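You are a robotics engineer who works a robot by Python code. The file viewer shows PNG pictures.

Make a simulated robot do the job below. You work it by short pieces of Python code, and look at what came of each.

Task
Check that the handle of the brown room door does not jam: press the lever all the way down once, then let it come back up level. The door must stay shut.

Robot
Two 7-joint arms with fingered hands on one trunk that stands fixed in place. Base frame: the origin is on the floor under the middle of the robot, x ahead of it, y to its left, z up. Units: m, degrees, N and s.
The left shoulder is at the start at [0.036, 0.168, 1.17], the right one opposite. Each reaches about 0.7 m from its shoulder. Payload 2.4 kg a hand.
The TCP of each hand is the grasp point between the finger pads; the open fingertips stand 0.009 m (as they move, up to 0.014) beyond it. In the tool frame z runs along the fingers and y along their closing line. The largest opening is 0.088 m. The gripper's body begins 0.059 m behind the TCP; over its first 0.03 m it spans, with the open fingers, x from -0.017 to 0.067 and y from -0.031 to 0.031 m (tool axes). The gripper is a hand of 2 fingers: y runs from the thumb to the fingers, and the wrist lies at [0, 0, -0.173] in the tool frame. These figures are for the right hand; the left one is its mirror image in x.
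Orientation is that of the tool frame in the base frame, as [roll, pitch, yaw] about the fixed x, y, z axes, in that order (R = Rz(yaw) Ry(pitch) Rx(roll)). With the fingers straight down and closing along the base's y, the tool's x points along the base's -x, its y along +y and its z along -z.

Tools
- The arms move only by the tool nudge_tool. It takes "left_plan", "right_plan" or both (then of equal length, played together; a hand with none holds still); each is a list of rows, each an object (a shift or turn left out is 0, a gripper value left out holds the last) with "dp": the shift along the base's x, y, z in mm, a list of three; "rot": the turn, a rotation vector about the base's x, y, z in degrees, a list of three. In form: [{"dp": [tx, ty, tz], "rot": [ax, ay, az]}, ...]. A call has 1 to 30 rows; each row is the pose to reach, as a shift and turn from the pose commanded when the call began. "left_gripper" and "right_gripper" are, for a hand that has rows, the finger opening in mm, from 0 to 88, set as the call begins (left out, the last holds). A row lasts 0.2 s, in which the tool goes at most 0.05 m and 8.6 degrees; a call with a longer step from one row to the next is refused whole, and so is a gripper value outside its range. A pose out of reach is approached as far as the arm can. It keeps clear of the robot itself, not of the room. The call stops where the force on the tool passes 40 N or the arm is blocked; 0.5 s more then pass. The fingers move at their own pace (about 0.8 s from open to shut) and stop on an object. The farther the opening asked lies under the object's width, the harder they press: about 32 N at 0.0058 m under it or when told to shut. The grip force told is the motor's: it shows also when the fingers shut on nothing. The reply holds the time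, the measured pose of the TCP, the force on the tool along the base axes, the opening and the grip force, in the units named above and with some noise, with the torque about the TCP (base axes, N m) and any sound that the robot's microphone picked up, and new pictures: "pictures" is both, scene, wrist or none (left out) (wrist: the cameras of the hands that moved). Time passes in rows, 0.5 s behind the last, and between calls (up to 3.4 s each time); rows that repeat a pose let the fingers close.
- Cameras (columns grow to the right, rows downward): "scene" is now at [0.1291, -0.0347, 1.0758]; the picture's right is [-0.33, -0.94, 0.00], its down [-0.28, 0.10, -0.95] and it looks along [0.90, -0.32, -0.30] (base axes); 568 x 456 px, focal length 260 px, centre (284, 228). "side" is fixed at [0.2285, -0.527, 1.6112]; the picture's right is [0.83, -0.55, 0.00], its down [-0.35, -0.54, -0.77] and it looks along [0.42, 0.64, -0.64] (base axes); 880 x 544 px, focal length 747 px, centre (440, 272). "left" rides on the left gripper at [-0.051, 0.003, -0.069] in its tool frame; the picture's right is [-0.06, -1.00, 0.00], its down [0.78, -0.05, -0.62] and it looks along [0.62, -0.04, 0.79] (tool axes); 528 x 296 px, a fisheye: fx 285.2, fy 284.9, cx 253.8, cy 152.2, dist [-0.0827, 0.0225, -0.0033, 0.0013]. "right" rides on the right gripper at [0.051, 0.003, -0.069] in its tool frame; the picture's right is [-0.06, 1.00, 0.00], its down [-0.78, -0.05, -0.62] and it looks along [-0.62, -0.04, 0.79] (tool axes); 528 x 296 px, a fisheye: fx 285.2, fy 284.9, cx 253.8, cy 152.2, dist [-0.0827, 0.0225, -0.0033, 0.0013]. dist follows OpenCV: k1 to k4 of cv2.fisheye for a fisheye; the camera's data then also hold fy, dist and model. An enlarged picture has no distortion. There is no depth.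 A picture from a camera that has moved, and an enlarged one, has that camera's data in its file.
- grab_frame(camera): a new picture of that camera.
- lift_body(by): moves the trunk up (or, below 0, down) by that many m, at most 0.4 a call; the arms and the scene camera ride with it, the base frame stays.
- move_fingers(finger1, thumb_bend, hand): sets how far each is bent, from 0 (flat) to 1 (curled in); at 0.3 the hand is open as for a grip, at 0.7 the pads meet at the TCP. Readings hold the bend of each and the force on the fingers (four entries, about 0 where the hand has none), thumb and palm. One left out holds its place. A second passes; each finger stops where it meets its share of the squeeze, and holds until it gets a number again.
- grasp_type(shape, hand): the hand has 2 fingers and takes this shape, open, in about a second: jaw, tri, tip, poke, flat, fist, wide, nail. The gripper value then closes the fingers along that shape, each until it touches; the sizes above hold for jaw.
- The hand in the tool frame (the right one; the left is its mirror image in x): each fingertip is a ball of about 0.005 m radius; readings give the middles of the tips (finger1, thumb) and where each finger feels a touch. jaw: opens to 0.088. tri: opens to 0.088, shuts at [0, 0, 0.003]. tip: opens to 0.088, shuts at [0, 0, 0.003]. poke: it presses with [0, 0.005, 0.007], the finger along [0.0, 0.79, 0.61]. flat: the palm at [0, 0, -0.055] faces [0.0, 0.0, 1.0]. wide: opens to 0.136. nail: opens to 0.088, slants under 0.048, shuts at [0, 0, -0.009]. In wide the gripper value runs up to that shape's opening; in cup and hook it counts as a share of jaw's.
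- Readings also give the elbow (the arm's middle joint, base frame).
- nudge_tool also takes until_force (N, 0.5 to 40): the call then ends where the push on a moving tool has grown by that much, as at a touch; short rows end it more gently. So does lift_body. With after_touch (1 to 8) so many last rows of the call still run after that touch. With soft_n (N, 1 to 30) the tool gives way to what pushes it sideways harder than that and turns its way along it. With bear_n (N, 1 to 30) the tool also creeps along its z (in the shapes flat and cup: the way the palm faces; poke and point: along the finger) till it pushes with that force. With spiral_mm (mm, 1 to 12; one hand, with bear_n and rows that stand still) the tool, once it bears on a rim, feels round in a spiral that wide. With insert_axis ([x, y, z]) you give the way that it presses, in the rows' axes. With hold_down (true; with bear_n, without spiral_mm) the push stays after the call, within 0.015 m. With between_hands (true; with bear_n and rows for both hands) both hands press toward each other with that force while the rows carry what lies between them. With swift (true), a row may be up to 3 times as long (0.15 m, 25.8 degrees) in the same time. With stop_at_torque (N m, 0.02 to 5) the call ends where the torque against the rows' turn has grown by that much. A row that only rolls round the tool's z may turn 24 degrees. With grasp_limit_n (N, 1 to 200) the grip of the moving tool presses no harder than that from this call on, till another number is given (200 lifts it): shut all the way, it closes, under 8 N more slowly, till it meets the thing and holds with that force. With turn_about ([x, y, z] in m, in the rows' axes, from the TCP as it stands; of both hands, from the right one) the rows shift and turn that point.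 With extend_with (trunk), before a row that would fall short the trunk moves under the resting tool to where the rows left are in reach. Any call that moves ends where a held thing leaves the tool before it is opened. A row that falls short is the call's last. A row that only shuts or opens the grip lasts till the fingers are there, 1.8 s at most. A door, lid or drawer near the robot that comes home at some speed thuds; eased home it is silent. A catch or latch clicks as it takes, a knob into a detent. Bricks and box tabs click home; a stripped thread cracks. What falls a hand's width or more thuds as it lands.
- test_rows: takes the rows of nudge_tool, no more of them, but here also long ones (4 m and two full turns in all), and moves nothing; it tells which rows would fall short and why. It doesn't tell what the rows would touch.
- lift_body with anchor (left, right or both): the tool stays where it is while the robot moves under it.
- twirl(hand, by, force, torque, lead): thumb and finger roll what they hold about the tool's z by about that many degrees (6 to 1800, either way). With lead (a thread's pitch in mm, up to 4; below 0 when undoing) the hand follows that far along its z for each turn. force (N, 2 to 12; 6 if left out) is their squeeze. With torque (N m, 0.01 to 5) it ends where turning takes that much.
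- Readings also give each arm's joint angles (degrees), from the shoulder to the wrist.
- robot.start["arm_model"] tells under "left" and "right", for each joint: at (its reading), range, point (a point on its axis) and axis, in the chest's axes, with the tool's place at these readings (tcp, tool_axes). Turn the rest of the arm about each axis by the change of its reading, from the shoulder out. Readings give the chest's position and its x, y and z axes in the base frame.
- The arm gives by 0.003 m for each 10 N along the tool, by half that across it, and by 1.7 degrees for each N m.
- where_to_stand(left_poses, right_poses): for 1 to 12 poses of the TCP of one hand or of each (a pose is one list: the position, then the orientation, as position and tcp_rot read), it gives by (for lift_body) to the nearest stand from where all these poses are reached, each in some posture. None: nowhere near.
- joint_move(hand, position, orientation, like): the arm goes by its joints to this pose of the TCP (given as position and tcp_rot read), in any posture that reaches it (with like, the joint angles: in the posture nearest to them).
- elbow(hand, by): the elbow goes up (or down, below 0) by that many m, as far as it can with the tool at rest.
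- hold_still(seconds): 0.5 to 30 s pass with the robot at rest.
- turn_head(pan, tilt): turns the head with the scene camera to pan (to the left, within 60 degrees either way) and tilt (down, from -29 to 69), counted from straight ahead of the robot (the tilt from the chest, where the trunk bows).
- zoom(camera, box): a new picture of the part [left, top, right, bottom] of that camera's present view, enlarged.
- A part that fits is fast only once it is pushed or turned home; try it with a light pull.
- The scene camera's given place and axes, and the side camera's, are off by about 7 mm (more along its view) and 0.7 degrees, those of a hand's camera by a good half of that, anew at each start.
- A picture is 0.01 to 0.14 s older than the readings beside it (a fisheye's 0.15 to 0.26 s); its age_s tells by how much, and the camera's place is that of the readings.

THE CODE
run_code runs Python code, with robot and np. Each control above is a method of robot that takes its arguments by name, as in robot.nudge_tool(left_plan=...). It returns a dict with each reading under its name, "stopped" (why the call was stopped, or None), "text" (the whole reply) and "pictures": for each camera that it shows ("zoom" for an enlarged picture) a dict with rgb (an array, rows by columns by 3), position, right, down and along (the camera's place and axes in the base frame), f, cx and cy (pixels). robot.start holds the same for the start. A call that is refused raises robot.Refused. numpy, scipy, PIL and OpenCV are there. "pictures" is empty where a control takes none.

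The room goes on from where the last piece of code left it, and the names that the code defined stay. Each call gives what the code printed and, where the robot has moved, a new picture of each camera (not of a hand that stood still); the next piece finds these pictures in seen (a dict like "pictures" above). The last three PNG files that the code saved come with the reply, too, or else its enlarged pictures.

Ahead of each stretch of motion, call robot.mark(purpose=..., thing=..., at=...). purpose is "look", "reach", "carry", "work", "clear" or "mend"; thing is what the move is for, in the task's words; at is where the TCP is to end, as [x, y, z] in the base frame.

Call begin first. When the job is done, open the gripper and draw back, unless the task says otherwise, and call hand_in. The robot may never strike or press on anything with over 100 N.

Request:
begin()

```text
The code runs in /workdir/runs/start0.
time: 0.0
left_position: [0.3546, 0.0451, 1.2415]
left_tcp_rot: [-180.0, -0.1, 179.9]
left_wrist_force: [0.0, 0.2, -0.7]
left_wrist_torque: [0.02, -0.04, 0.0]
left_opening: 0.0878
left_gripper_force: 0.0
left_shape: jaw
left_bend: [0.3, 0.3]
left_finger forces: [0.1, 0.1, 0.0, 0.0, 0.0, 0.0]
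left_fingertips: [[-0.0001, 0.0494, 0.0023], [-0.0004, -0.05, 0.0024]]
left_joint angles: [121.9, 23.2, -75.7, 86.3, -63.3, 115.1, -17.5]
left_elbow: [0.2625, 0.2497, 1.2994]
right_position: [0.3861, -0.2397, 1.2027]
right_tcp_rot: [-180.0, -0.2, -180.0]
right_wrist_force: [0.1, 0.6, 0.2]
right_wrist_torque: [-0.01, -0.02, -0.03]
right_opening: 0.0879
right_gripper_force: 0.1
right_shape: jaw
right_bend: [0.3, 0.3]
right_finger forces: [0.0, 0.0, 0.0, 0.0, 0.0, 0.0]
right_fingertips: [[0.0005, 0.0493, 0.0043], [0.0001, -0.0488, 0.0028]]
right_joint angles: [122.9, 52.7, -87.6, 89.5, 108.7, -115.3, -48.6]
right_elbow: [0.1973, -0.367, 1.2636]
trunk travel left (down, up): [-0.4, 0.45]
chest position: [0.0202, -0.0014, 1.1715]
chest axes: [[0.9978, -0.0001, -0.0668], [0.0002, 1.0, 0.0008], [0.0668, -0.0008, 0.9978]]
head pan, tilt: [-19.5, 17.3]
at 0 s; pictures: scene, right, left, side
```

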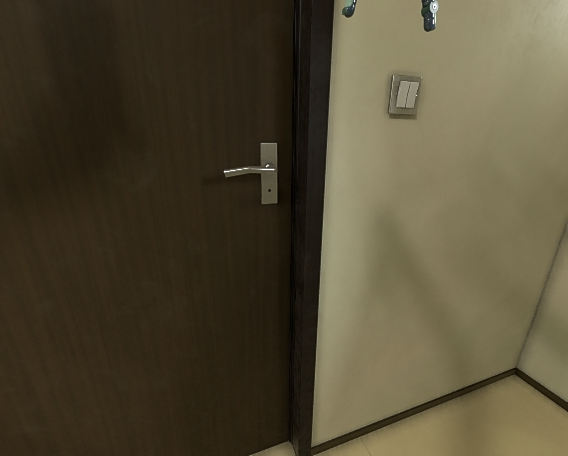

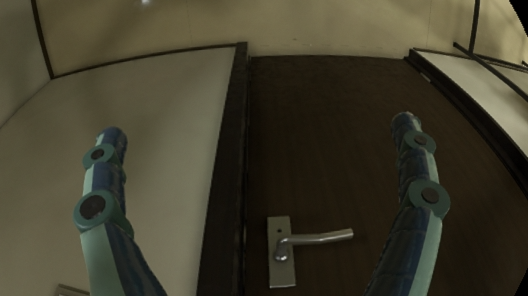

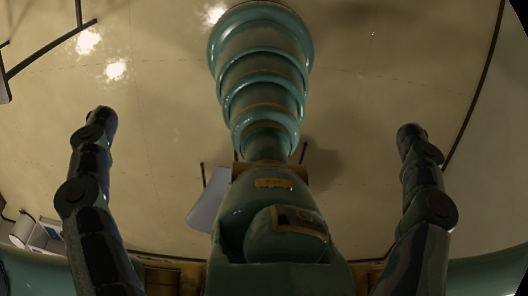

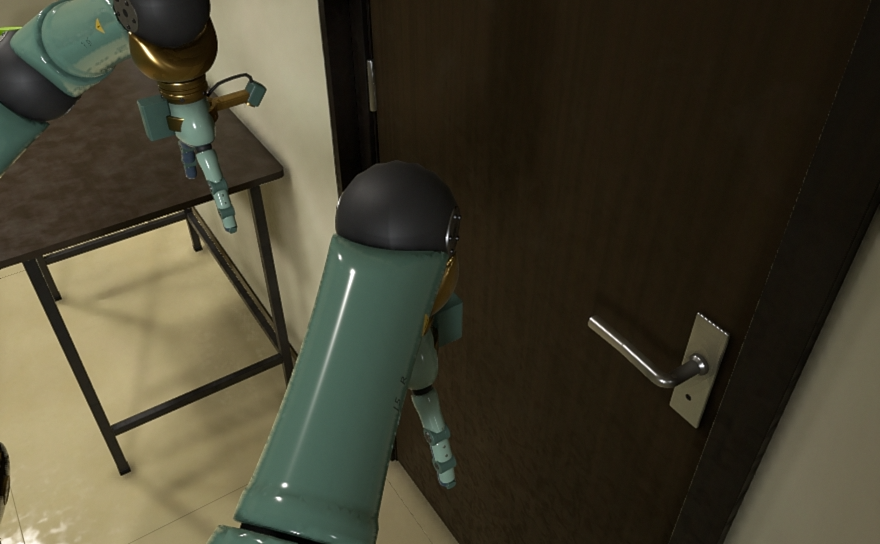

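```python
print(robot.start.keys())
for k,v in robot.start['pictures'].items():
    print(k,{a:(b if a!='rgb' else b.shape) for a,b in v.items()})
print(robot.start['arm_model'])
z1=robot.zoom(camera='scene',box=[210,130,300,215])
z2=robot.zoom(camera='side',box=[570,290,750,440])
z3=robot.zoom(camera='right',box=[255,200,365,296])
for z in (z1,z2,z3):
    print({a:(b if a!='rgb' else b.shape) for a,b in z['pictures']['zoom'].items()})
```

```text
dict_keys(['stopped', 'text', 'time', 'left_position', 'left_tcp_rot', 'left_wrist_force', 'left_wrist_torque', 'left_opening', 'left_gripper_force', 'left_shape', 'left_bend', 'left_finger forces', 'left_fingertips', 'left_joint angles', 'left_elbow', 'right_position', 'right_tcp_rot', 'right_wrist_force', 'right_wrist_torque', 'right_opening', 'right_gripper_force', 'right_shape', 'right_bend', 'right_finger forces', 'right_fingertips', 'right_joint angles', 'right_elbow', 'trunk travel left (down, up)', 'chest position', 'chest axes', 'head pan, tilt', 'pictures', 'arm_model'])
scene {'position': array([ 0.1291, -0.0347,  1.0758]), 'right': array([-3.337e-01, -9.427e-01,  4.000e-04]), 'down': array([-0.2833,  0.0998, -0.9538]), 'along': array([ 0.8991, -0.3184, -0.3004]), 'f': 260.4, 'cx': 284.0, 'cy': 228.0, 'age_s': 0.051, 'rgb': (456, 568, 3)}
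right {'position': array([ 0.3349, -0.2371,  1.2718]), 'right': array([ 0.0643,  0.9979, -0.0023]), 'down': array([ 0.7841, -0.0491,  0.6187]), 'along': array([ 0.6174, -0.0416, -0.7856]), 'f': 285.2, 'cx': 253.8, 'cy': 152.2, 'fy': 284.9, 'dist': array([-0.0827,  0.0225, -0.0033,  0.0013]), 'model': 'fisheye', 'age_s': 0.232, 'rgb': (296, 528, 3)}
left {'position': array([0.4046, 0.0488, 1.3114]), 'right': array([ 0.0619, -0.9981, -0.002 ]), 'down': array([-0.7831, -0.0498,  0.62  ]), 'along': array([-0.6189, -0.0368, -0.7846]), 'f': 285.2, 'cx': 253.8, 'cy': 152.2, 'fy': 284.9, 'dist': array([-0.0827,  0.0225, -0.0033,  0.0013]), 'model': 'fisheye', 'age_s': 0.233, 'rgb': (296, 528, 3)}
side {'position': array([ 0.2285, -0.527 ,  1.6112]), 'right': array([ 0.8339, -0.5519,  0.    ]), 'down': array([-0.354 , -0.535 , -0.7671]), 'along': array([ 0.4234,  0.6397, -0.6415]), 'f': 747.3, 'cx': 440.0, 'cy': 272.0, 'age_s': 0.023, 'rgb': (544, 880, 3)}
{'left': {'at': [121.9, 23.16, -75.72, 86.27, -63.28, 115.13, -17.48], 'range': [[-66.0, 170.0], [-23.0, 147.0], [-147.0, 147.0], [2.0, 144.0], [-164.0, 164.0], [-115.0, 115.0], [-172.0, 172.0]], 'point': [[0.0158, 0.1047, 0.0001], [0.0158, 0.1688, 0.0001], [0.079, 0.2007, 0.0397], [0.2317, 0.2508, 0.1434], [0.272, 0.1942, 0.1915], [0.3131, 0.0477, 0.2667], [0.3169, 0.0477, 0.2118]], 'axis': [[-0.0001, -1.0, 0.0008], [-0.5315, 0.0007, 0.8471], [-0.7788, -0.3937, -0.4883], [0.5972, -0.2274, -0.7692], [-0.2421, 0.8632, -0.4431], [0.9516, 0.3004, 0.0654], [-0.0688, 0.0008, 0.9976]], 'slides': [False, False, False, False, False, False, False], 'tcp': [0.325, 0.0476, 0.094], 'tool_axes': [[-0.9976, 0.0, -0.0688], [0.0, 1.0, -0.0008], [0.0688, -0.0008, -0.9976]]}, 'right': {'at': [122.94, 52.74, -87.6, 89.53, 108.75, -115.28, -48.64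], 'range': [[-66.0, 170.0], [-23.0, 147.0], [-147.0, 147.0], [2.0, 144.0], [-164.0, 164.0], [-115.0, 115.0], [-172.0, 172.0]], 'point': [[0.0158, -0.1028, 0.0003], [0.0158, -0.1669, 0.0003], [0.057, -0.2314, 0.0272], [0.1706, -0.3654, 0.1029], [0.236, -0.3395, 0.1496], [0.3459, -0.2379, 0.2297], [0.3497, -0.238, 0.1749]], 'axis': [[-0.0001, -1.0, 0.0008], [0.5467, -0.0007, -0.8374], [0.507, -0.7956, 0.3317], [-0.5741, -0.0247, 0.8184], [0.6471, 0.5987, 0.472], [0.6595, -0.7502, 0.0473], [0.0695, -0.0019, -0.9976]], 'slides': [False, False, False, False, False, False, False], 'tcp': [0.3579, -0.2382, 0.0571], 'tool_axes': [[-0.9976, -0.0006, -0.0695], [-0.0004, 1.0, -0.0019], [0.0695, -0.0019, -0.9976]]}}
{'position': array([ 0.1291, -0.0347,  1.0758]), 'right': array([-3.337e-01, -9.427e-01,  4.000e-04]), 'down': array([-0.2833,  0.0998, -0.9538]), 'along': array([ 0.8991, -0.3184, -0.3004]), 'f': 1396.8, 'cx': 439.6, 'cy': 525.7, 'age_s': 0.051, 'rgb': (456, 568, 3)}
{'position': array([ 0.2285, -0.527 ,  1.6112]), 'right': array([ 0.8339, -0.5519,  0.    ]), 'down': array([-0.354 , -0.535 , -0.7671]), 'along': array([ 0.4234,  0.6397, -0.6415]), 'f': 2710.3, 'cx': -357.9, 'cy': -65.3, 'age_s': 0.023, 'rgb': (544, 880, 3)}
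{'position': array([ 0.3349, -0.2371,  1.2718]), 'right': array([ 0.0643,  0.9979, -0.0023]), 'down': array([ 0.7841, -0.0491,  0.6187]), 'along': array([ 0.6174, -0.0416, -0.7856]), 'f': 1126.1, 'cx': -5.1, 'cy': -176.7, 'age_s': 0.232, 'rgb': (528, 528, 3)}
at 0 s; pictures: 002_zoom.png, 003_zoom.png, 004_zoom.png
```

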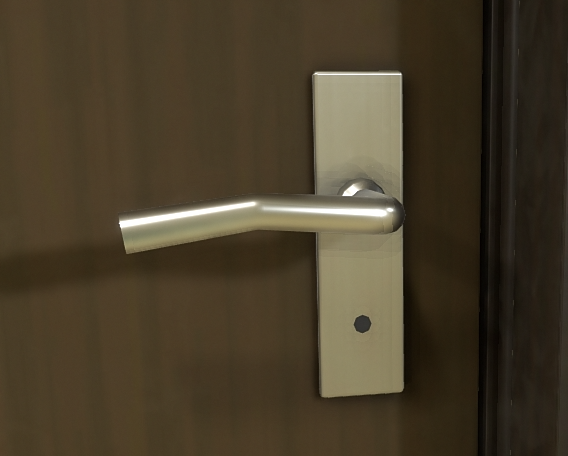

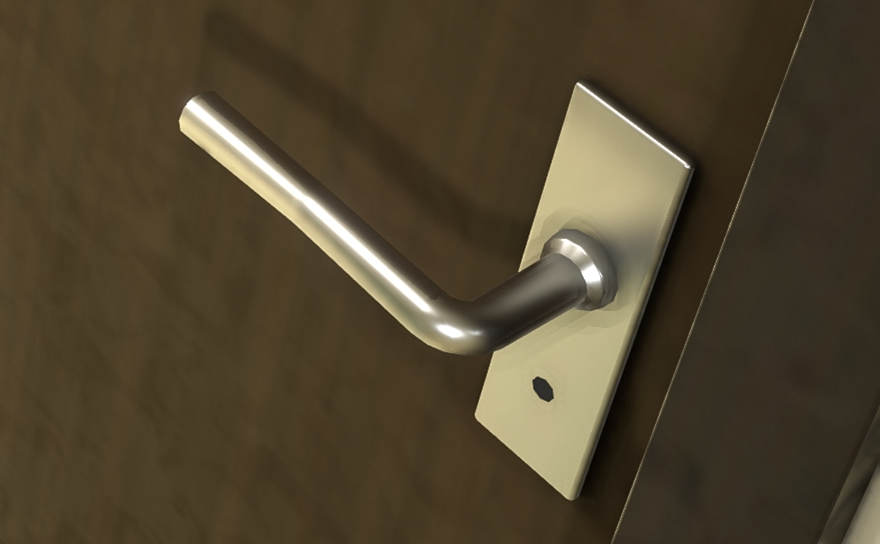

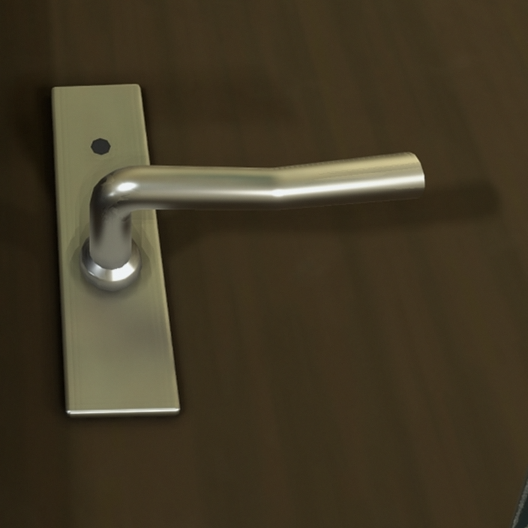

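```python
Z=[z['pictures']['zoom'] for z in (z1,z2,z3)]
def ray(c,p):
    d=c['along']+c['right']*(p[0]-c['cx'])/c['f']+c['down']*(p[1]-c['cy'])/c['f']
    return np.array(c['position']),d/np.linalg.norm(d)
def tri(cs,ps):
    A=np.zeros((3,3));b=np.zeros(3);rs=[]
    for c,p in zip(cs,ps):
        if p is None: continue
        o,d=ray(c,p);M=np.eye(3)-np.outer(d,d);A+=M;b+=M@o;rs.append((o,M))
    x=np.linalg.solve(A,b)
    return x,[round(1000*np.linalg.norm(M@(x-o)),1) for o,M in rs]
pts={'TL':[(313,72),(578,82),(180,412)],'TR':[(402,72),(693,167),(66,414)],'BL':[(320,398),(474,415),(139,84)],'BR':[(404,392),(575,500),(52,87)],
'key':[(362,324),(543,389),(100,147)],'tip':[(123,235),(197,111),(417,171)],'bend':[(258,215),(310,213),(277,188)],'elb':[(386,214),(458,328),(113,190)],'rose':[(362,198),(580,269),(111,263)]}
P={}
for k,v in pts.items():
    P[k],e=tri(Z,v);print(k,P[k].round(4),e, [tri(Z,[v[j] if j!=i else None for j in range(3)])[0].round(3) for i in range(3)])
```

```text
TL [ 0.7654 -0.1992  1.0808] [np.float64(1.1), np.float64(1.7), np.float64(2.4)] [array([ 0.771, -0.197,  1.077]), array([ 0.76 , -0.198,  1.082]), array([ 0.766, -0.201,  1.081])]
TR [ 0.7651 -0.2409  1.0808] [np.float64(1.2), np.float64(1.4), np.float64(2.2)] [array([ 0.77 , -0.239,  1.077]), array([ 0.759, -0.239,  1.082]), array([ 0.765, -0.242,  1.082])]
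BL [ 0.7647 -0.1988  0.9326] [np.float64(1.2), np.float64(1.8), np.float64(2.7)] [array([ 0.772, -0.196,  0.924]), array([ 0.758, -0.198,  0.935]), array([ 0.766, -0.2  ,  0.933])]
BR [ 0.7649 -0.2403  0.9326] [np.float64(1.5), np.float64(2.2), np.float64(3.3)] [array([ 0.774, -0.238,  0.924]), array([ 0.757, -0.239,  0.935]), array([ 0.766, -0.242,  0.934])]
key [ 0.7633 -0.2197  0.9672] [np.float64(1.1), np.float64(1.5), np.float64(2.3)] [array([ 0.77 , -0.218,  0.961]), array([ 0.757, -0.218,  0.969]), array([ 0.764, -0.221,  0.968])]
tip [ 0.716  -0.1041  1.0176] [np.float64(1.9), np.float64(2.6), np.float64(3.9)] [array([ 0.729, -0.096,  1.006]), array([ 0.708, -0.104,  1.019]), array([ 0.718, -0.106,  1.018])]
bend [ 0.7105 -0.1592  1.0244] [np.float64(1.6), np.float64(2.2), np.float64(3.5)] [array([ 0.719, -0.155,  1.017]), array([ 0.705, -0.158,  1.026]), array([ 0.711, -0.161,  1.025])]
elb [ 0.7142 -0.2173  1.0223] [np.float64(1.0), np.float64(1.4), np.float64(2.1)] [array([ 0.719, -0.216,  1.018]), array([ 0.71 , -0.217,  1.023]), array([ 0.715, -0.218,  1.023])]
rose [ 0.7601 -0.2201  1.025 ] [np.float64(1.7), np.float64(2.2), np.float64(2.8)] [array([ 0.768, -0.218,  1.018]), array([ 0.753, -0.218,  1.027]), array([ 0.761, -0.221,  1.026])]
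at 0 s; pictures: none, as the robot has not moved
```

```python
from scipy.spatial.transform import Rotation as Rot
piv=np.array([0.712,-0.220,1.024])
def pose(p,R): return [float(x) for x in p]+[float(x) for x in Rot.from_matrix(R).as_euler('xyz',degrees=True)]
def Rx(a): return Rot.from_euler('x',a,degrees=True).as_matrix()
def Ry(a): return Rot.from_euler('y',a,degrees=True).as_matrix()
def Rz(a): return Rot.from_euler('z',a,degrees=True).as_matrix()
g=np.array([0.713,-0.135,1.021])
for name,R0 in (('fingers top',np.array([[0,1,0],[0,0,1],[1,0,0]]).T),('thumb top',np.array([[0,-1,0],[0,0,-1],[1,0,0]]).T)):
    for pitch in (0,15,30):
        R=Ry(pitch)@R0
        ps=[pose(g-0.06*R[:,2],R)]+[pose(piv+Rx(-a)@(g-piv),Rx(-a)@R) for a in (0,20,40,55)]
        try:
            r=robot.where_to_stand(right_poses=ps);print(name,pitch,r['text'])
        except Exception as e: print(name,pitch,e)
```

```text
fingers top 0 by: -0.3
fingers top 15 by: -0.2
fingers top 30 by: None
thumb top 0 by: -0.3
thumb top 15 by: -0.2
thumb top 30 by: None
at 0 s; pictures: scene, side
```

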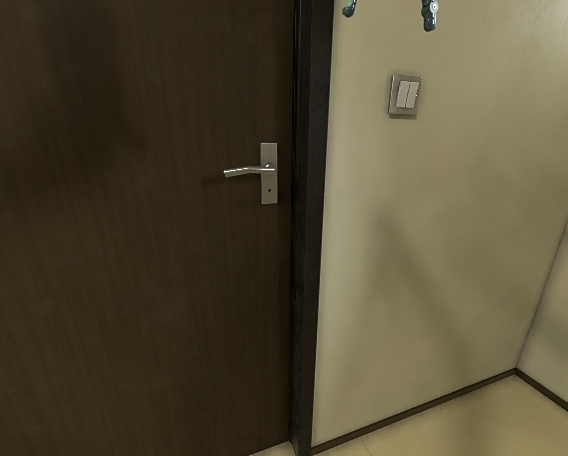

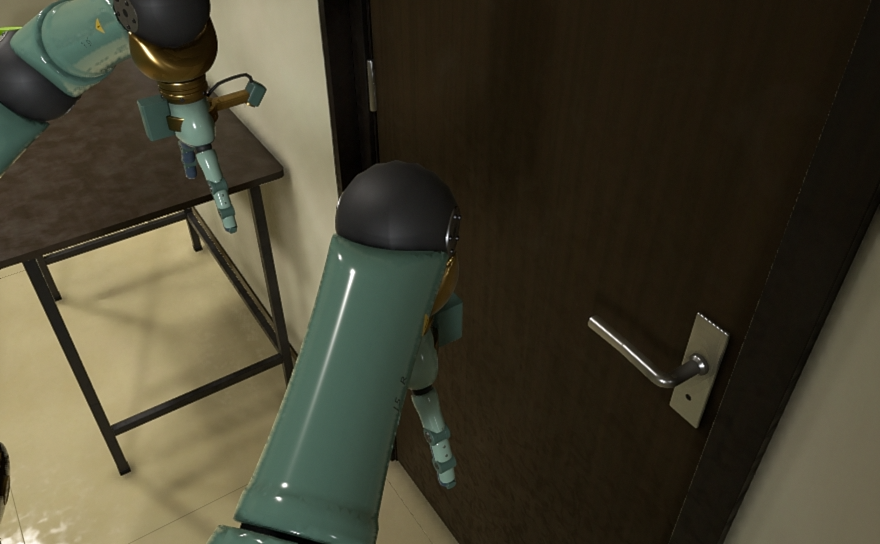

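```python
RF=np.array([[0,1,0],[0,0,1],[1,0,0]]).T; RT=np.array([[0,-1,0],[0,0,-1],[1,0,0]]).T
for name,R0 in (('fingers top',RF),('thumb top',RT)):
    for pitch in (0,5,10,15,20):
        R=Ry(pitch)@R0
        out=[]
        for angs in ((0,),(0,25,45),(0,30,60)):
            ps=[pose(g-0.06*R[:,2],R)]+[pose(piv+Rx(-a)@(g-piv),Rx(-a)@R) for a in angs]
            out.append(robot.where_to_stand(right_poses=ps)['text'])
        print(name,pitch,out)
s=robot.start
p0=np.array(s['right_position']);R0c=Rot.from_euler('xyz',s['right_tcp_rot'],degrees=True).as_matrix()
def row(p,R,p0,R0): return {'dp':[float(x) for x in (np.array(p)-p0)*1000],'rot':[float(x) for x in Rot.from_matrix(R@R0.T).as_rotvec(degrees=True)]}
for R0 in (RF,RT):
    R=Ry(10)@R0
    print(robot.test_rows(right_plan=[row([0.6,-0.135,1.1],R,p0,R0c),row(g,R,p0,R0c)])['text'])
```

```text
fingers top 0 ['by: -0.2', 'by: -0.3', 'by: -0.3']
fingers top 5 ['by: -0.2', 'by: -0.2', 'by: -0.2']
fingers top 10 ['by: -0.2', 'by: -0.2', 'by: -0.2']
fingers top 15 ['by: -0.2', 'by: -0.2', 'by: -0.2']
fingers top 20 ['by: None', 'by: None', 'by: None']
thumb top 0 ['by: -0.2', 'by: -0.3', 'by: -0.3']
thumb top 5 ['by: -0.2', 'by: -0.2', 'by: -0.2']
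thumb top 10 ['by: -0.2', 'by: -0.2', 'by: -0.2']
thumb top 15 ['by: -0.2', 'by: -0.2', 'by: -0.2']
thumb top 20 ['by: None', 'by: None', 'by: None']
every row is in reach
right fingertips at the last pose, as now bent (base frame): [[0.723, -0.134, 1.069], [0.705, -0.135, 0.972]]
every row is in reach
right fingertips at the last pose, as now bent (base frame): [[0.706, -0.134, 0.972], [0.722, -0.134, 1.069]]
at 0 s; pictures: scene, side
```

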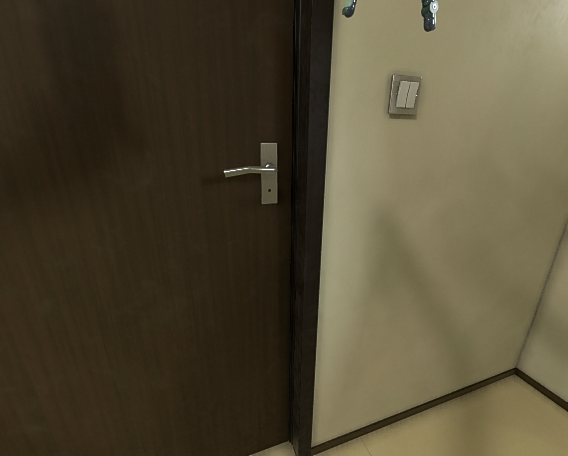

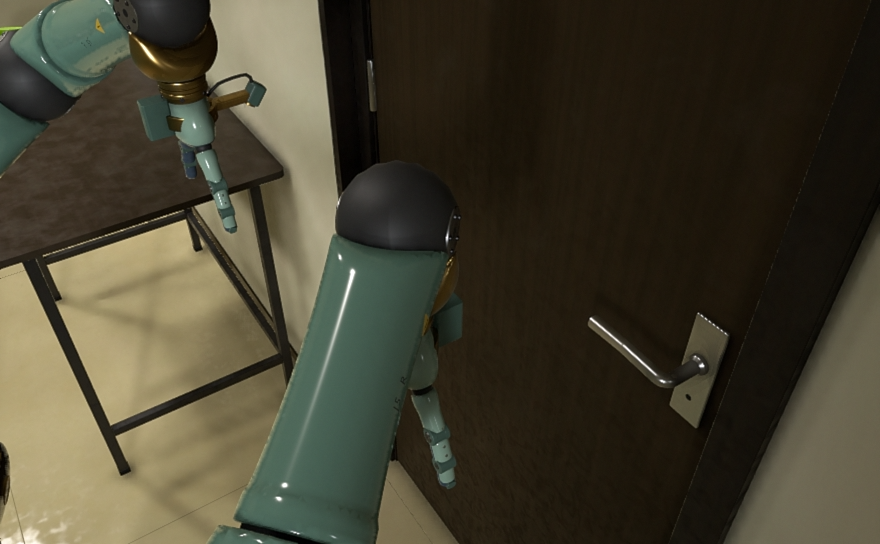

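```python
robot.mark(purpose='reach',thing='lever of the door handle',at=[0.713,-0.135,1.021])
r=robot.lift_body(by=-0.22)
print(r['text'])
def cur(r): return np.array(r['right_position']),Rot.from_euler('xyz',r['right_tcp_rot'],degrees=True).as_matrix()
p0,R0c=cur(r)
for R0 in (RF,RT):
  for pitch in (0,5):
    R=Ry(pitch)@R0
    rows=[row(g-0.08*R[:,2],R,p0,R0c)]+[row(piv+Rx(-a)@(g-piv),Rx(-a)@R,p0,R0c) for a in (0,15,30,45,60)]
    print(robot.test_rows(right_plan=rows)['text'])
```

```text
time: 3.8
left_position: [0.354, 0.0462, 1.0217]
left_tcp_rot: [179.9, -0.1, 179.9]
left_wrist_force: [-1.0, -0.1, 1.0]
left_wrist_torque: [0.01, -0.02, 0.0]
left_opening: 0.0878
left_gripper_force: 0.1
left_shape: jaw
left_bend: [0.3, 0.3]
left_finger forces: [0.1, 0.0, 0.0, 0.0, 0.1, 0.0]
left_fingertips: [[-0.0001, 0.0494, 0.0023], [-0.0004, -0.05, 0.0024]]
left_joint angles: [130.0, 25.4, -72.6, 94.8, -59.1, 114.9, -9.6]
left_elbow: [0.2882, 0.2595, 1.0784]
right_position: [0.3848, -0.2404, 0.9824]
right_tcp_rot: [-180.0, -0.2, -180.0]
right_wrist_force: [0.0, 0.5, 0.1]
right_wrist_torque: [0.01, -0.03, 0.02]
right_opening: 0.0879
right_gripper_force: 0.1
right_shape: jaw
right_bend: [0.3, 0.3]
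right_finger forces: [0.0, 0.1, 0.0, 0.0, 0.1, 0.1]
right_fingertips: [[0.0005, 0.0493, 0.0043], [0.0006, -0.0492, 0.0029]]
right_joint angles: [134.4, 57.8, -88.8, 98.7, 113.2, -115.2, -43.7]
right_elbow: [0.2122, -0.3811, 1.0409]
trunk travel left (down, up): [-0.18, 0.67]
chest position: [0.0534, -0.0003, 0.9532]
chest axes: [[0.9791, 0.0002, -0.2033], [0.0, 1.0, 0.0008], [0.2033, -0.0008, 0.9791]]
head pan, tilt: [-19.5, 22.8]
every row is in reach
right fingertips at the last pose, as now bent (base frame): [[0.716, -0.136, 0.974], [0.715, -0.222, 0.924]]
every row is in reach
right fingertips at the last pose, as now bent (base frame): [[0.72, -0.137, 0.974], [0.711, -0.222, 0.924]]
every row is in reach
right fingertips at the last pose, as now bent (base frame): [[0.716, -0.221, 0.925], [0.715, -0.136, 0.974]]
every row is in reach
right fingertips at the last pose, as now bent (base frame): [[0.712, -0.221, 0.925], [0.719, -0.136, 0.974]]
at 4 s; pictures: scene, right, left, side
```

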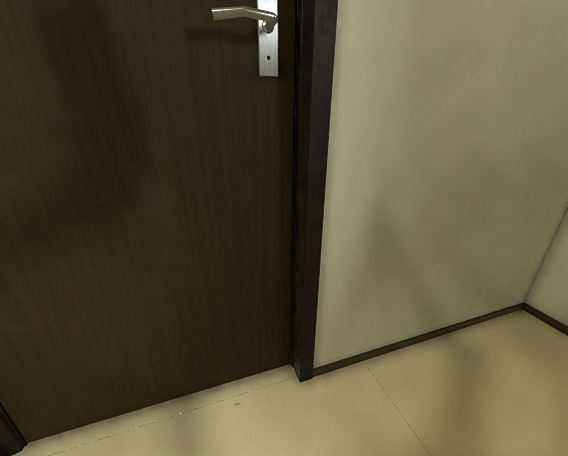

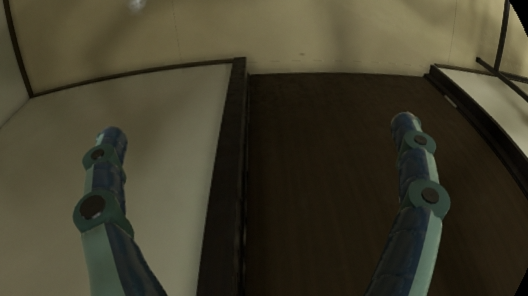

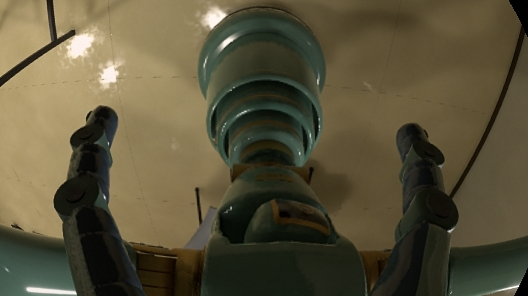

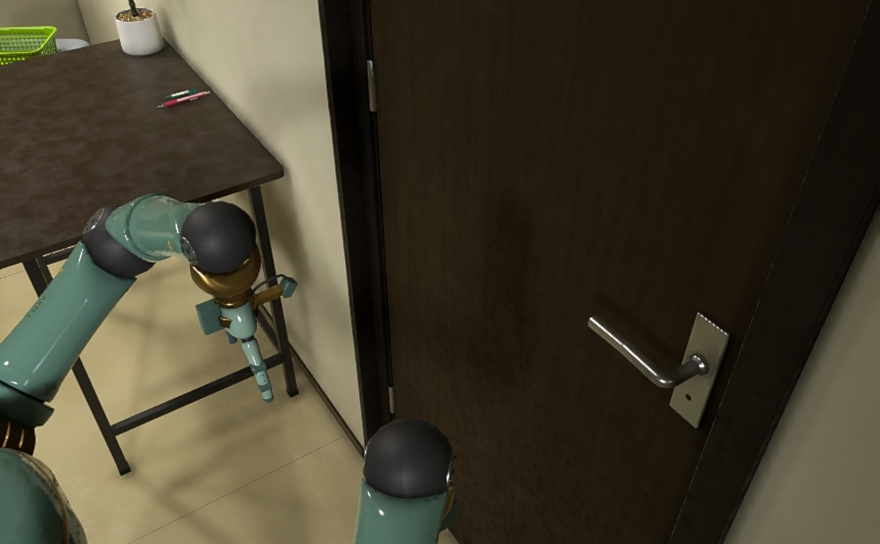

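```python
pre=np.array([0.648,-0.135,1.021])
rv=Rot.from_matrix(RF@R0c.T).as_rotvec(degrees=True);print(rv,np.linalg.norm(rv))
N=17
w=np.array([0.45,0.8]+[1]*(N-4)+[0.8,0.45]);u=np.cumsum(w)/w.sum()
rows=[{'dp':[float(x) for x in (pre-p0)*1000*t],'rot':[float(x) for x in rv*t]} for t in u]
t=robot.test_rows(right_plan=rows);print(t['text'])
if 'every row is in reach' in t['text']:
    robot.mark(purpose='reach',thing='lever of the door handle',at=[float(x) for x in pre])
    r=robot.nudge_tool(right_plan=rows,right_gripper=55)
    print(r['text'])
```

```text
[ 69.18735598 -69.42928791 -69.42928791] 120.11553715347276
every row is in reach
right fingertips at the last pose, as now bent (base frame): [[0.651, -0.134, 1.071], [0.65, -0.134, 0.972]]
time: 8.2
left_position: [0.3542, 0.0467, 1.0215]
left_tcp_rot: [179.9, -0.2, 179.9]
left_wrist_force: [-0.3, 0.4, -1.1]
left_wrist_torque: [0.02, 0.01, 0.02]
left_opening: 0.0878
left_gripper_force: 0.1
left_shape: jaw
left_bend: [0.3, 0.3]
left_finger forces: [0.1, 0.0, 0.0, 0.0, 0.0, 0.1]
left_fingertips: [[-0.0001, 0.0494, 0.0023], [-0.0004, -0.05, 0.0024]]
left_joint angles: [131.1, 25.1, -72.2, 93.9, -58.5, 115.7, -9.6]
left_elbow: [0.2931, 0.2602, 1.0745]
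right_position: [0.648, -0.1325, 1.0191]
right_tcp_rot: [90.1, -0.1, 89.8]
right_wrist_force: [0.5, 0.3, -0.6]
right_wrist_torque: [-0.01, 0.03, 0.0]
right_opening: 0.0538
right_gripper_force: 0.0
right_shape: jaw
right_bend: [0.45, 0.47]
right_finger forces: [0.1, 0.0, 0.0, 0.0, 0.0, 0.1]
right_fingertips: [[0.0003, 0.0313, 0.0043], [-0.0001, -0.0332, 0.0034]]
right_joint angles: [108.2, 37.5, -82.6, 89.8, 13.1, -54.0, 76.4]
right_elbow: [0.2984, -0.3091, 0.9722]
right joints allow a turn about the tool's z of: [190.0, -300.0]
trunk travel left (down, up): [-0.18, 0.67]
chest position: [0.0555, 0.0007, 0.9476]
chest axes: [[0.9779, 0.0001, -0.2093], [0.0, 1.0, 0.0004], [0.2093, -0.0004, 0.9779]]
head pan, tilt: [-19.5, 22.9]
at 8 s; pictures: scene, right, side
```

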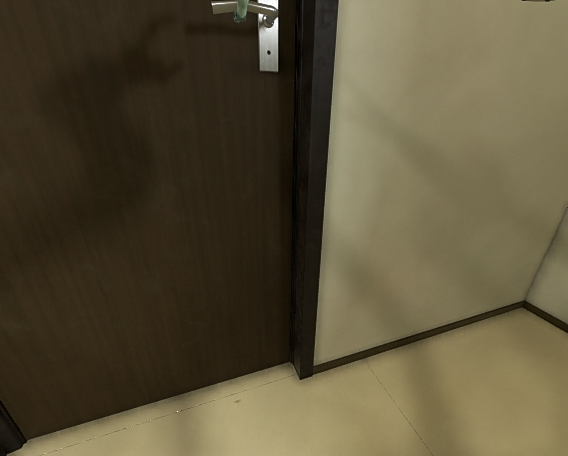

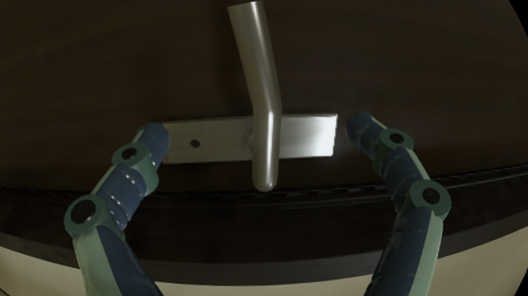

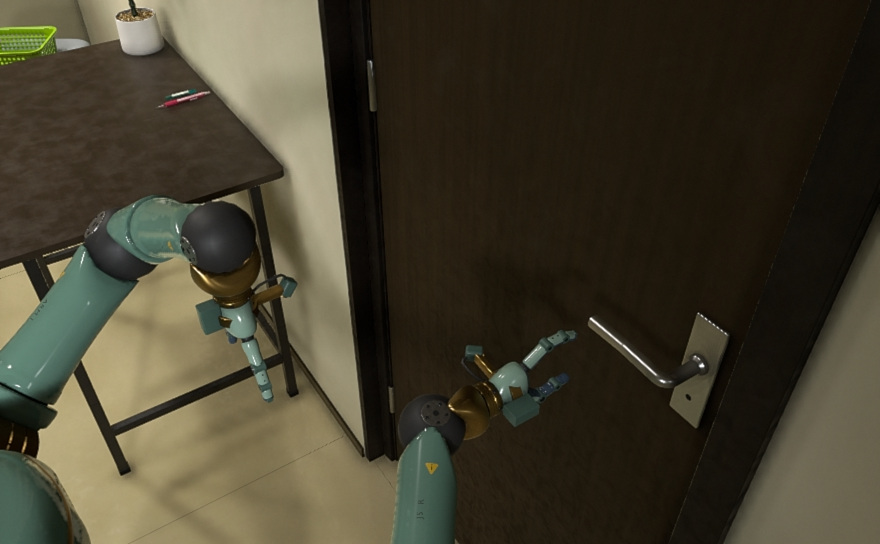

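```python
z4=robot.zoom(camera='right',box=[140,0,360,220])
z5=robot.zoom(camera='side',box=[500,290,750,440])
z6=robot.zoom(camera='scene',box=[200,0,300,80])
for z in (z4,z5,z6):
    print({a:(b if a!='rgb' else b.shape) for a,b in z['pictures']['zoom'].items()})
def proj(c,x):
    d=np.array(x)-c['position'];return (round(c['cx']+c['f']*d@c['right']/(d@c['along']),1),round(c['cy']+c['f']*d@c['down']/(d@c['along']),1))
for z in (z4,z5,z6):
    c=z['pictures']['zoom']
    print({k:tuple(map(float,proj(c,v))) for k,v in P.items()})
    p,R=cur(r)
    print([tuple(map(float,proj(c,p+R@np.array(f)))) for f in r['right_fingertips']])
```

```text
{'position': array([ 0.5771, -0.082 ,  1.0237]), 'right': array([ 0.0012, -0.064 ,  0.9979]), 'down': array([-0.6224, -0.7811, -0.0493]), 'along': array([ 0.7827, -0.6211, -0.0408]), 'f': 555.2, 'cx': 274.5, 'cy': 374.9, 'age_s': 0.236, 'rgb': (528, 528, 3)}
{'position': array([ 0.2285, -0.527 ,  1.6112]), 'right': array([ 0.8339, -0.5519,  0.    ]), 'down': array([-0.354 , -0.535 , -0.7671]), 'along': array([ 0.4234,  0.6397, -0.6415]), 'f': 2630.5, 'cx': -211.2, 'cy': -55.4, 'age_s': 0.028, 'rgb': (544, 880, 3)}
{'position': array([ 0.1367, -0.0337,  0.8417]), 'right': array([-0.3334, -0.9428,  0.0012]), 'down': array([-0.3707,  0.1299, -0.9196]), 'along': array([ 0.8668, -0.3071, -0.3928]), 'f': 1478.9, 'cx': 477.1, 'cy': 1295.0, 'age_s': 0.055, 'rgb': (456, 568, 3)}
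{'TL': (439.4, 302.4), 'TR': (428.1, 384.6), 'BL': (67.4, 322.4), 'BR': (94.9, 400.0), 'key': (161.9, 361.7), 'tip': (253.9, 63.0), 'bend': (295.6, 292.0), 'elb': (296.0, 434.2), 'rose': (299.6, 360.1)}
[(461.2, 319.5), (64.7, 345.3)]
{'TL': (691.8, 84.9), 'TR': (803.8, 168.3), 'BL': (590.9, 412.4), 'BR': (687.8, 496.0), 'key': (658.3, 386.0), 'tip': (319.6, 118.0), 'bend': (430.4, 211.4), 'elb': (576.8, 328.8), 'rose': (692.3, 265.6)}
[(239.3, 173.8), (215.1, 320.5)]
{'TL': (320.2, -103.0), 'TR': (437.1, -84.3), 'BL': (335.2, 401.8), 'BR': (439.6, 407.9), 'key': (387.5, 297.0), 'tip': (65.3, 40.7), 'bend': (245.3, 30.0), 'elb': (418.6, 65.8), 'rose': (387.4, 102.4)}
[(182.5, -186.2), (201.6, 110.6)]
at 8 s; pictures: 054_zoom.png, 055_zoom.png, 056_zoom.png
```

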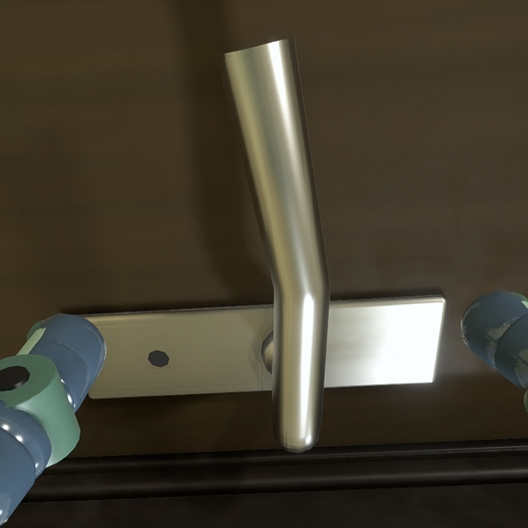

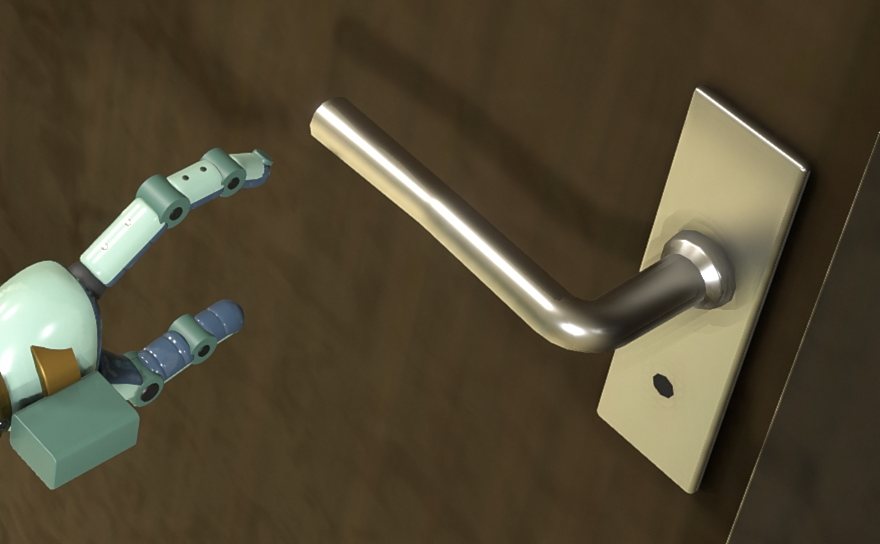

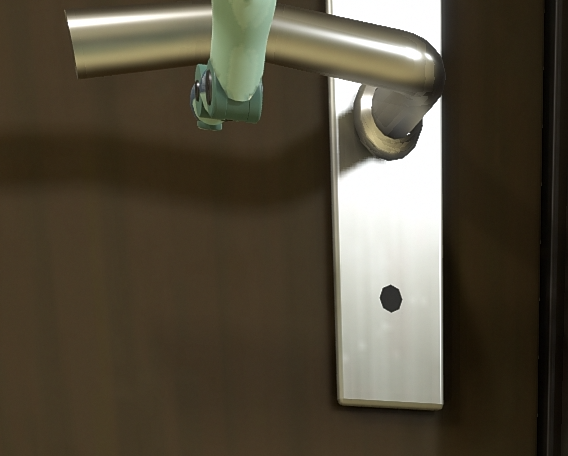

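```python
from scipy.optimize import least_squares
C=Z+[z['pictures']['zoom'] for z in (z4,z5,z6)]
cid=[0,1,2,2,1,0]
obs=[(i,k,p) for k,v in pts.items() for i,p in enumerate(v)]
obs+=[(3,'TL',(444,297)),(3,'TR',(434,382)),(3,'BR',(90,399)),(3,'key',(158,358)),(3,'tip',(259,50)),(3,'bend',(301,288)),(3,'elb',(296,430))]
obs+=[(5,'BL',(338,405)),(5,'BR',(443,409)),(5,'key',(391,298)),(5,'tip',(72,45)),(5,'rose',(389,117))]
p,R=cur(r);F={'f':p+R@np.array([0,0.0318,0.0035]),'t':p+R@np.array([0,-0.0328,0.003])}
fobs=[(4,'f',(256,172)),(4,'t',(229,316))]
names=list(pts)
def pr(i,X,e):
    c=C[i];A=np.array([c['right'],c['down'],c['along']]);k=e[cid[i]]
    d=Rot.from_rotvec(k[3:]).apply(A@(X-c['position'])-k[:3])
    return np.array([c['cx']+c['f']*d[0]/d[2],c['cy']+c['f']*d[1]/d[2]])
sig=np.array([[.004,.004,.007]+[np.radians(.45)]*3]*2+[[.0025]*3+[np.radians(.25)]*3])
def res(x):
    e=x[:18].reshape(3,6);X=dict(zip(names,x[18:].reshape(-1,3)))
    o=[(e/sig).ravel()]
    for i,k,q in obs: o.append((pr(i,X[k],e)-q)/(2 if k in('TL','TR','BL','BR','key') else 6))
    for i,k,q in fobs: o.append((pr(i,F[k],e)-q)/4)
    return np.concatenate(o)
sol=least_squares(res,np.concatenate([np.zeros(18)]+[P[k] for k in names]),x_scale=0.005)
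Q=dict(zip(names,sol.x[18:].reshape(-1,3)))
for k in names: print(k,Q[k].round(4))
print(sol.cost,(sol.x[:18].reshape(3,6)/sig).round(1))
```

```text
TL [ 0.763  -0.1976  1.0807]
TR [ 0.7626 -0.2393  1.081 ]
BL [ 0.763  -0.1972  0.9318]
BR [ 0.763  -0.239   0.9323]
key [ 0.7611 -0.2182  0.9669]
tip [ 0.7133 -0.1033  1.0178]
bend [ 0.7074 -0.1582  1.0249]
elb [ 0.7124 -0.2156  1.0219]
rose [ 0.76   -0.2184  1.0227]
7.605946796038445 [[-0.   0.2 -0.8  0.3  0.2  0.3]
 [-0.6 -0.6 -0.7  0.5  0.6  0.5]
 [-0.3  0.5  1.2  0.1 -0.3 -0. ]]
at 8 s; pictures: none, as the robot has not moved
```

```python
piv=np.array([0.712,-0.2183,1.0235])
g=np.array([0.716,-0.132,1.0215]);RG=Rx(-7)@RF
p0,R0c=cur(r)
rv=Rot.from_matrix(RG@R0c.T).as_rotvec(degrees=True)
rows=[{'dp':[float(x) for x in (g-p0)*1000*t],'rot':[float(x) for x in rv*min(1,t*1.4)]} for t in (0.2,0.5,0.78,0.94,1.0)]
robot.mark(purpose='reach',thing='lever of the door handle',at=[float(x) for x in g])
r=robot.nudge_tool(right_plan=rows)
def show(r):
    print(r['stopped'],{k[6:]:r[k] for k in r if k.startswith('right_') and k[6:] in('position','tcp_rot','wrist_force','wrist_torque','opening','gripper_force','finger forces','fingertips')})
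    for l in r['text'].split('\n'):
        if not l.startswith(('left_','right_','chest','head','trunk')): print('  ',l)
show(r)
if r['stopped'] is None and np.linalg.norm(r['right_wrist_force'])<4:
    r=robot.nudge_tool(right_plan=[{'dp':[0,0,0]}],right_gripper=0)
    show(r)
```

```text
None {'position': [0.7151, -0.1346, 1.0238], 'tcp_rot': [89.9, 7.1, 89.7], 'wrist_force': [0.5, 0.2, -0.5], 'wrist_torque': [0.04, -0.01, -0.01], 'opening': 0.0538, 'gripper_force': 0.1, 'finger forces': [0.1, 0.0, 0.0, 0.0, 0.0, 0.0], 'fingertips': [[0.0003, 0.0313, 0.0043], [-0.0001, -0.0332, 0.0034]]}
   time: 10.2
   right joints allow a turn about the tool's z of: [210.0, -290.0]
None {'position': [0.7226, -0.1351, 1.0203], 'tcp_rot': [90.1, 7.2, 89.7], 'wrist_force': [19.4, -2.3, -0.3], 'wrist_torque': [-0.03, -0.02, 0.01], 'opening': 0.005, 'gripper_force': 32.1, 'finger forces': [26.6, 0.0, 0.0, 0.0, 29.4, 0.0], 'fingertips': [[0.0, -0.0005, 0.0], [-0.0005, -0.0042, -0.0009]]}
   time: 12.9
   right joints allow a turn about the tool's z of: [210.0, -290.0]
at 13 s; pictures: scene, right, side
```

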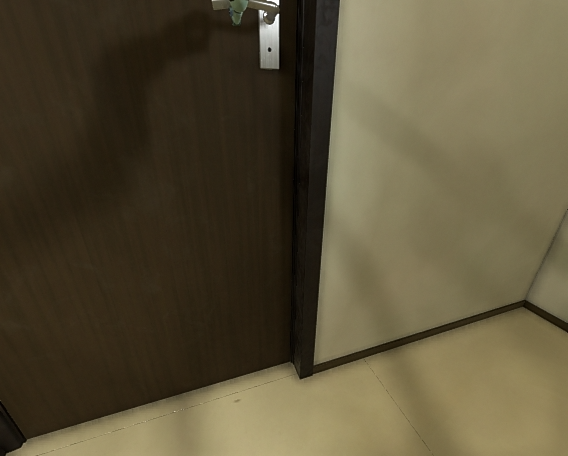

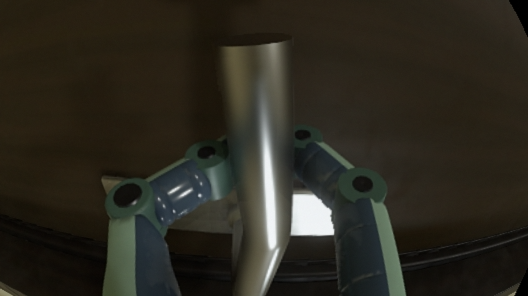

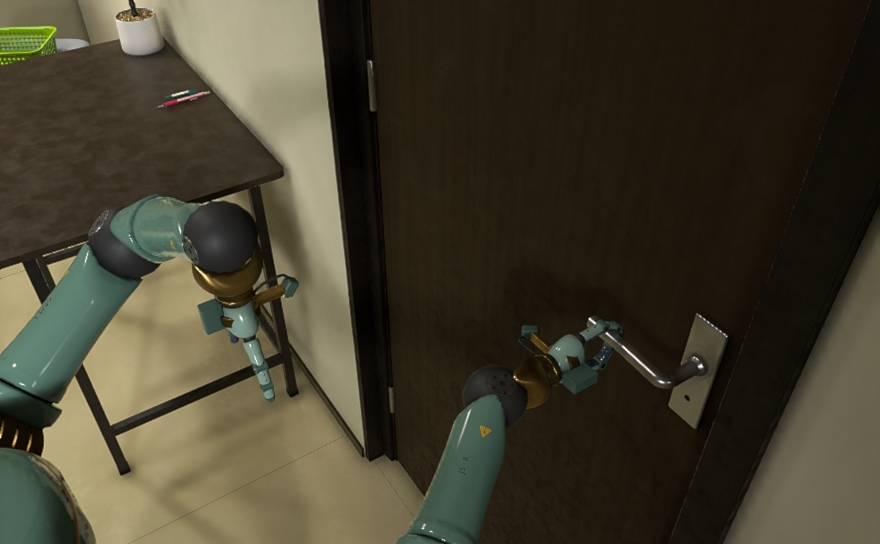

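```python
z7=robot.zoom(camera='side',box=[540,290,700,410])
z8=robot.zoom(camera='right',box=[90,20,420,296])
z9=robot.zoom(camera='scene',box=[200,0,300,80])
import cv2
def fray(c,q):
    K=np.array([[c['f'],0,c['cx']],[0,c['fy'],c['cy']],[0,0,1]])
    n=cv2.fisheye.undistortPoints(np.array([[q]],float),K,np.array(c['dist']))[0,0]
    d=c['along']+c['right']*n[0]+c['down']*n[1];return np.array(c['position']),d/np.linalg.norm(d)
p,R=cur(r);c=seen['right']
for q in ((127,196),(207,152),(360,186),(305,135)):
    o,d=fray(c,q);o=R.T@(o-p);d=R.T@d
    print(q,[(o+d*(x-o[0])/d[0]).round(4) for x in (0.009,0.012)])
```

```text
(127, 196) [array([ 0.009 , -0.0283, -0.0289]), array([ 0.012 , -0.0261, -0.0318])]
(207, 152) [array([ 0.009 , -0.0111, -0.0141]), array([ 0.012, -0.01 , -0.018])]
(360, 186) [array([ 0.009 ,  0.0232, -0.0286]), array([ 0.012 ,  0.0218, -0.0315])]
(305, 135) [array([ 0.009 ,  0.0138, -0.009 ]), array([ 0.012 ,  0.013 , -0.0132])]
at 13 s; pictures: 060_zoom.png, 061_zoom.png, 062_zoom.png
```

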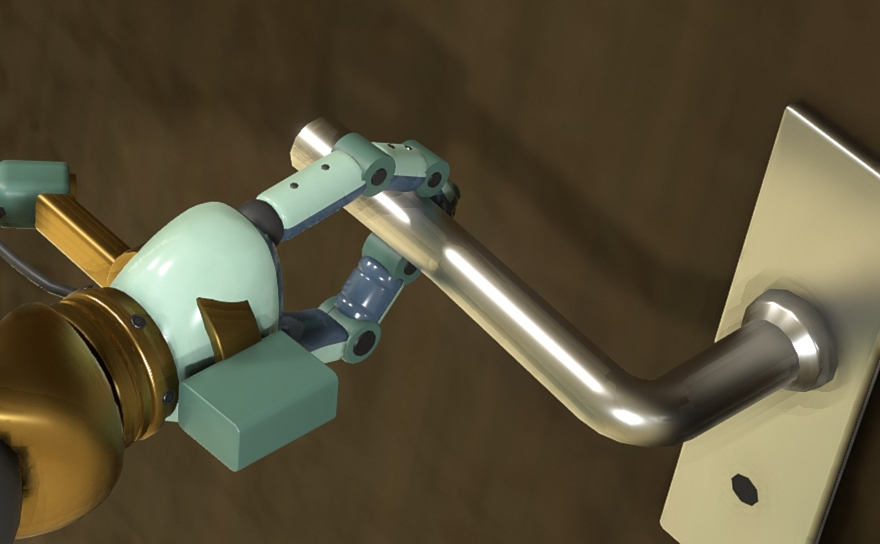

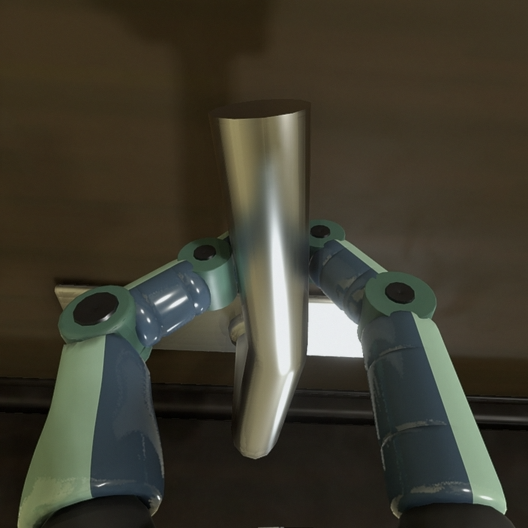

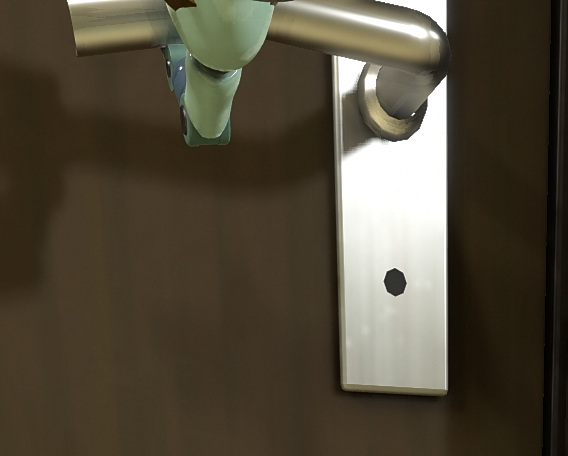

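```python
robot.mark(purpose='reach',thing='lever of the door handle',at=[0.726,-0.135,1.020])
r=robot.nudge_tool(right_plan=[{'dp':[5,0,0]},{'dp':[10,0,0]}])
show(r)
```

```text
None {'position': [0.7259, -0.1346, 1.0219], 'tcp_rot': [90.0, 7.1, 89.8], 'wrist_force': [2.1, -2.6, -1.6], 'wrist_torque': [-0.03, -0.11, 0.02], 'opening': 0.0052, 'gripper_force': 31.5, 'finger forces': [0.1, 0.1, 0.0, 0.0, 0.3, 0.0], 'fingertips': [[-0.0001, -0.002, 0.0002], [-0.0001, -0.0026, -0.0016]]}
   time: 13.8
   right joints allow a turn about the tool's z of: [210.0, -290.0]
at 14 s; pictures: scene, side
```

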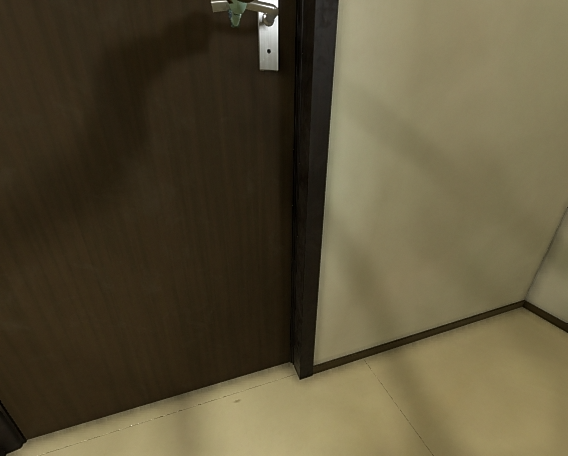

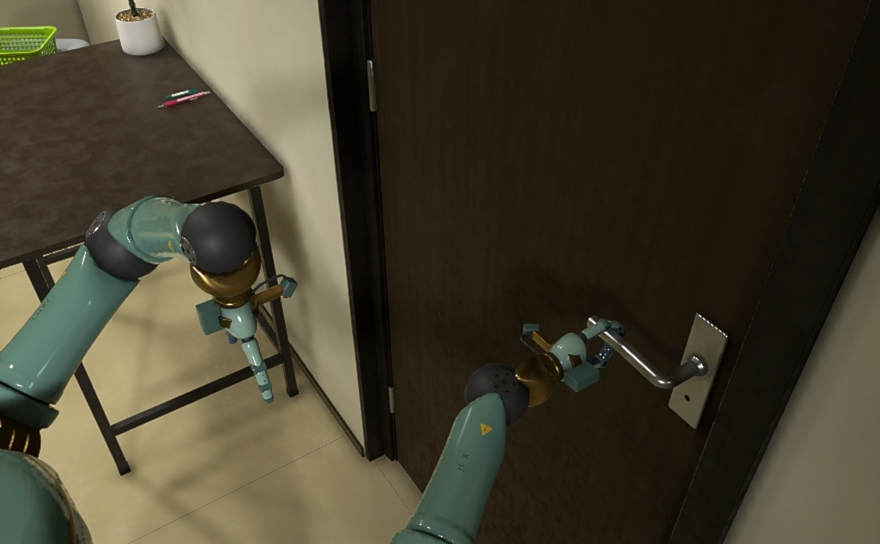

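```python
pA,RA=cur(r)
ta=piv-pA;ta[0]=0
end=piv+Rx(-45)@(pA-piv);end[0]=0.74
robot.mark(purpose='work',thing='lever of the door handle',at=[float(x) for x in end])
rows=[{'dp':[dx,0,0],'rot':[-a,0,0]} for a,dx in ((2,5),(6,9),(10,11),(14,12),(18,13),(21,13.5))]
r=robot.nudge_tool(right_plan=rows,turn_about=[float(x) for x in ta],pictures='both')
show(r)
def state(r):
    p,R=cur(r);a=-Rot.from_matrix(R@RA.T).as_rotvec(degrees=True)[0]
    f=np.array(r['right_wrist_force']);d=p-piv;d[0]=0
    print('hand turn',round(a,1),'radius',np.linalg.norm(d).round(4),'polar',np.degrees(np.arctan2(-d[2],d[1])).round(1),'torque about pivot',round(np.cross(d,f)[0]+r['right_wrist_torque'][0],2),'tool force',(R.T@f).round(1))
state(r)
z=robot.zoom(camera='side',box=[540,290,760,450])
```

```text
stopped in row 3 (right hand): the held thing left the tool; the commanded pose is now the measured one {'position': [0.7307, -0.1341, 1.0196], 'tcp_rot': [90.0, 9.4, 89.9], 'wrist_force': [0.4, 0.6, -0.7], 'wrist_torque': [0.04, 0.01, -0.02], 'opening': 0.0047, 'gripper_force': 32.4, 'finger forces': [0.0, 0.0, 0.1, 0.0, 0.4, 0.0], 'fingertips': [[-0.0001, -0.002, 0.0002], [-0.0001, -0.0026, -0.0016]]}
   time: 14.8
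   right joints allow a turn about the tool's z of: [210.0, -290.0]
   stopped in row 3 (right hand): the held thing left the tool; the commanded pose is now the measured one
hand turn 2.3 radius 0.0843 polar 2.7 torque about pivot -0.02 tool force [ 0.7 -0.6  0.4]
at 15 s; pictures: scene, right, side, 066_zoom.png
```

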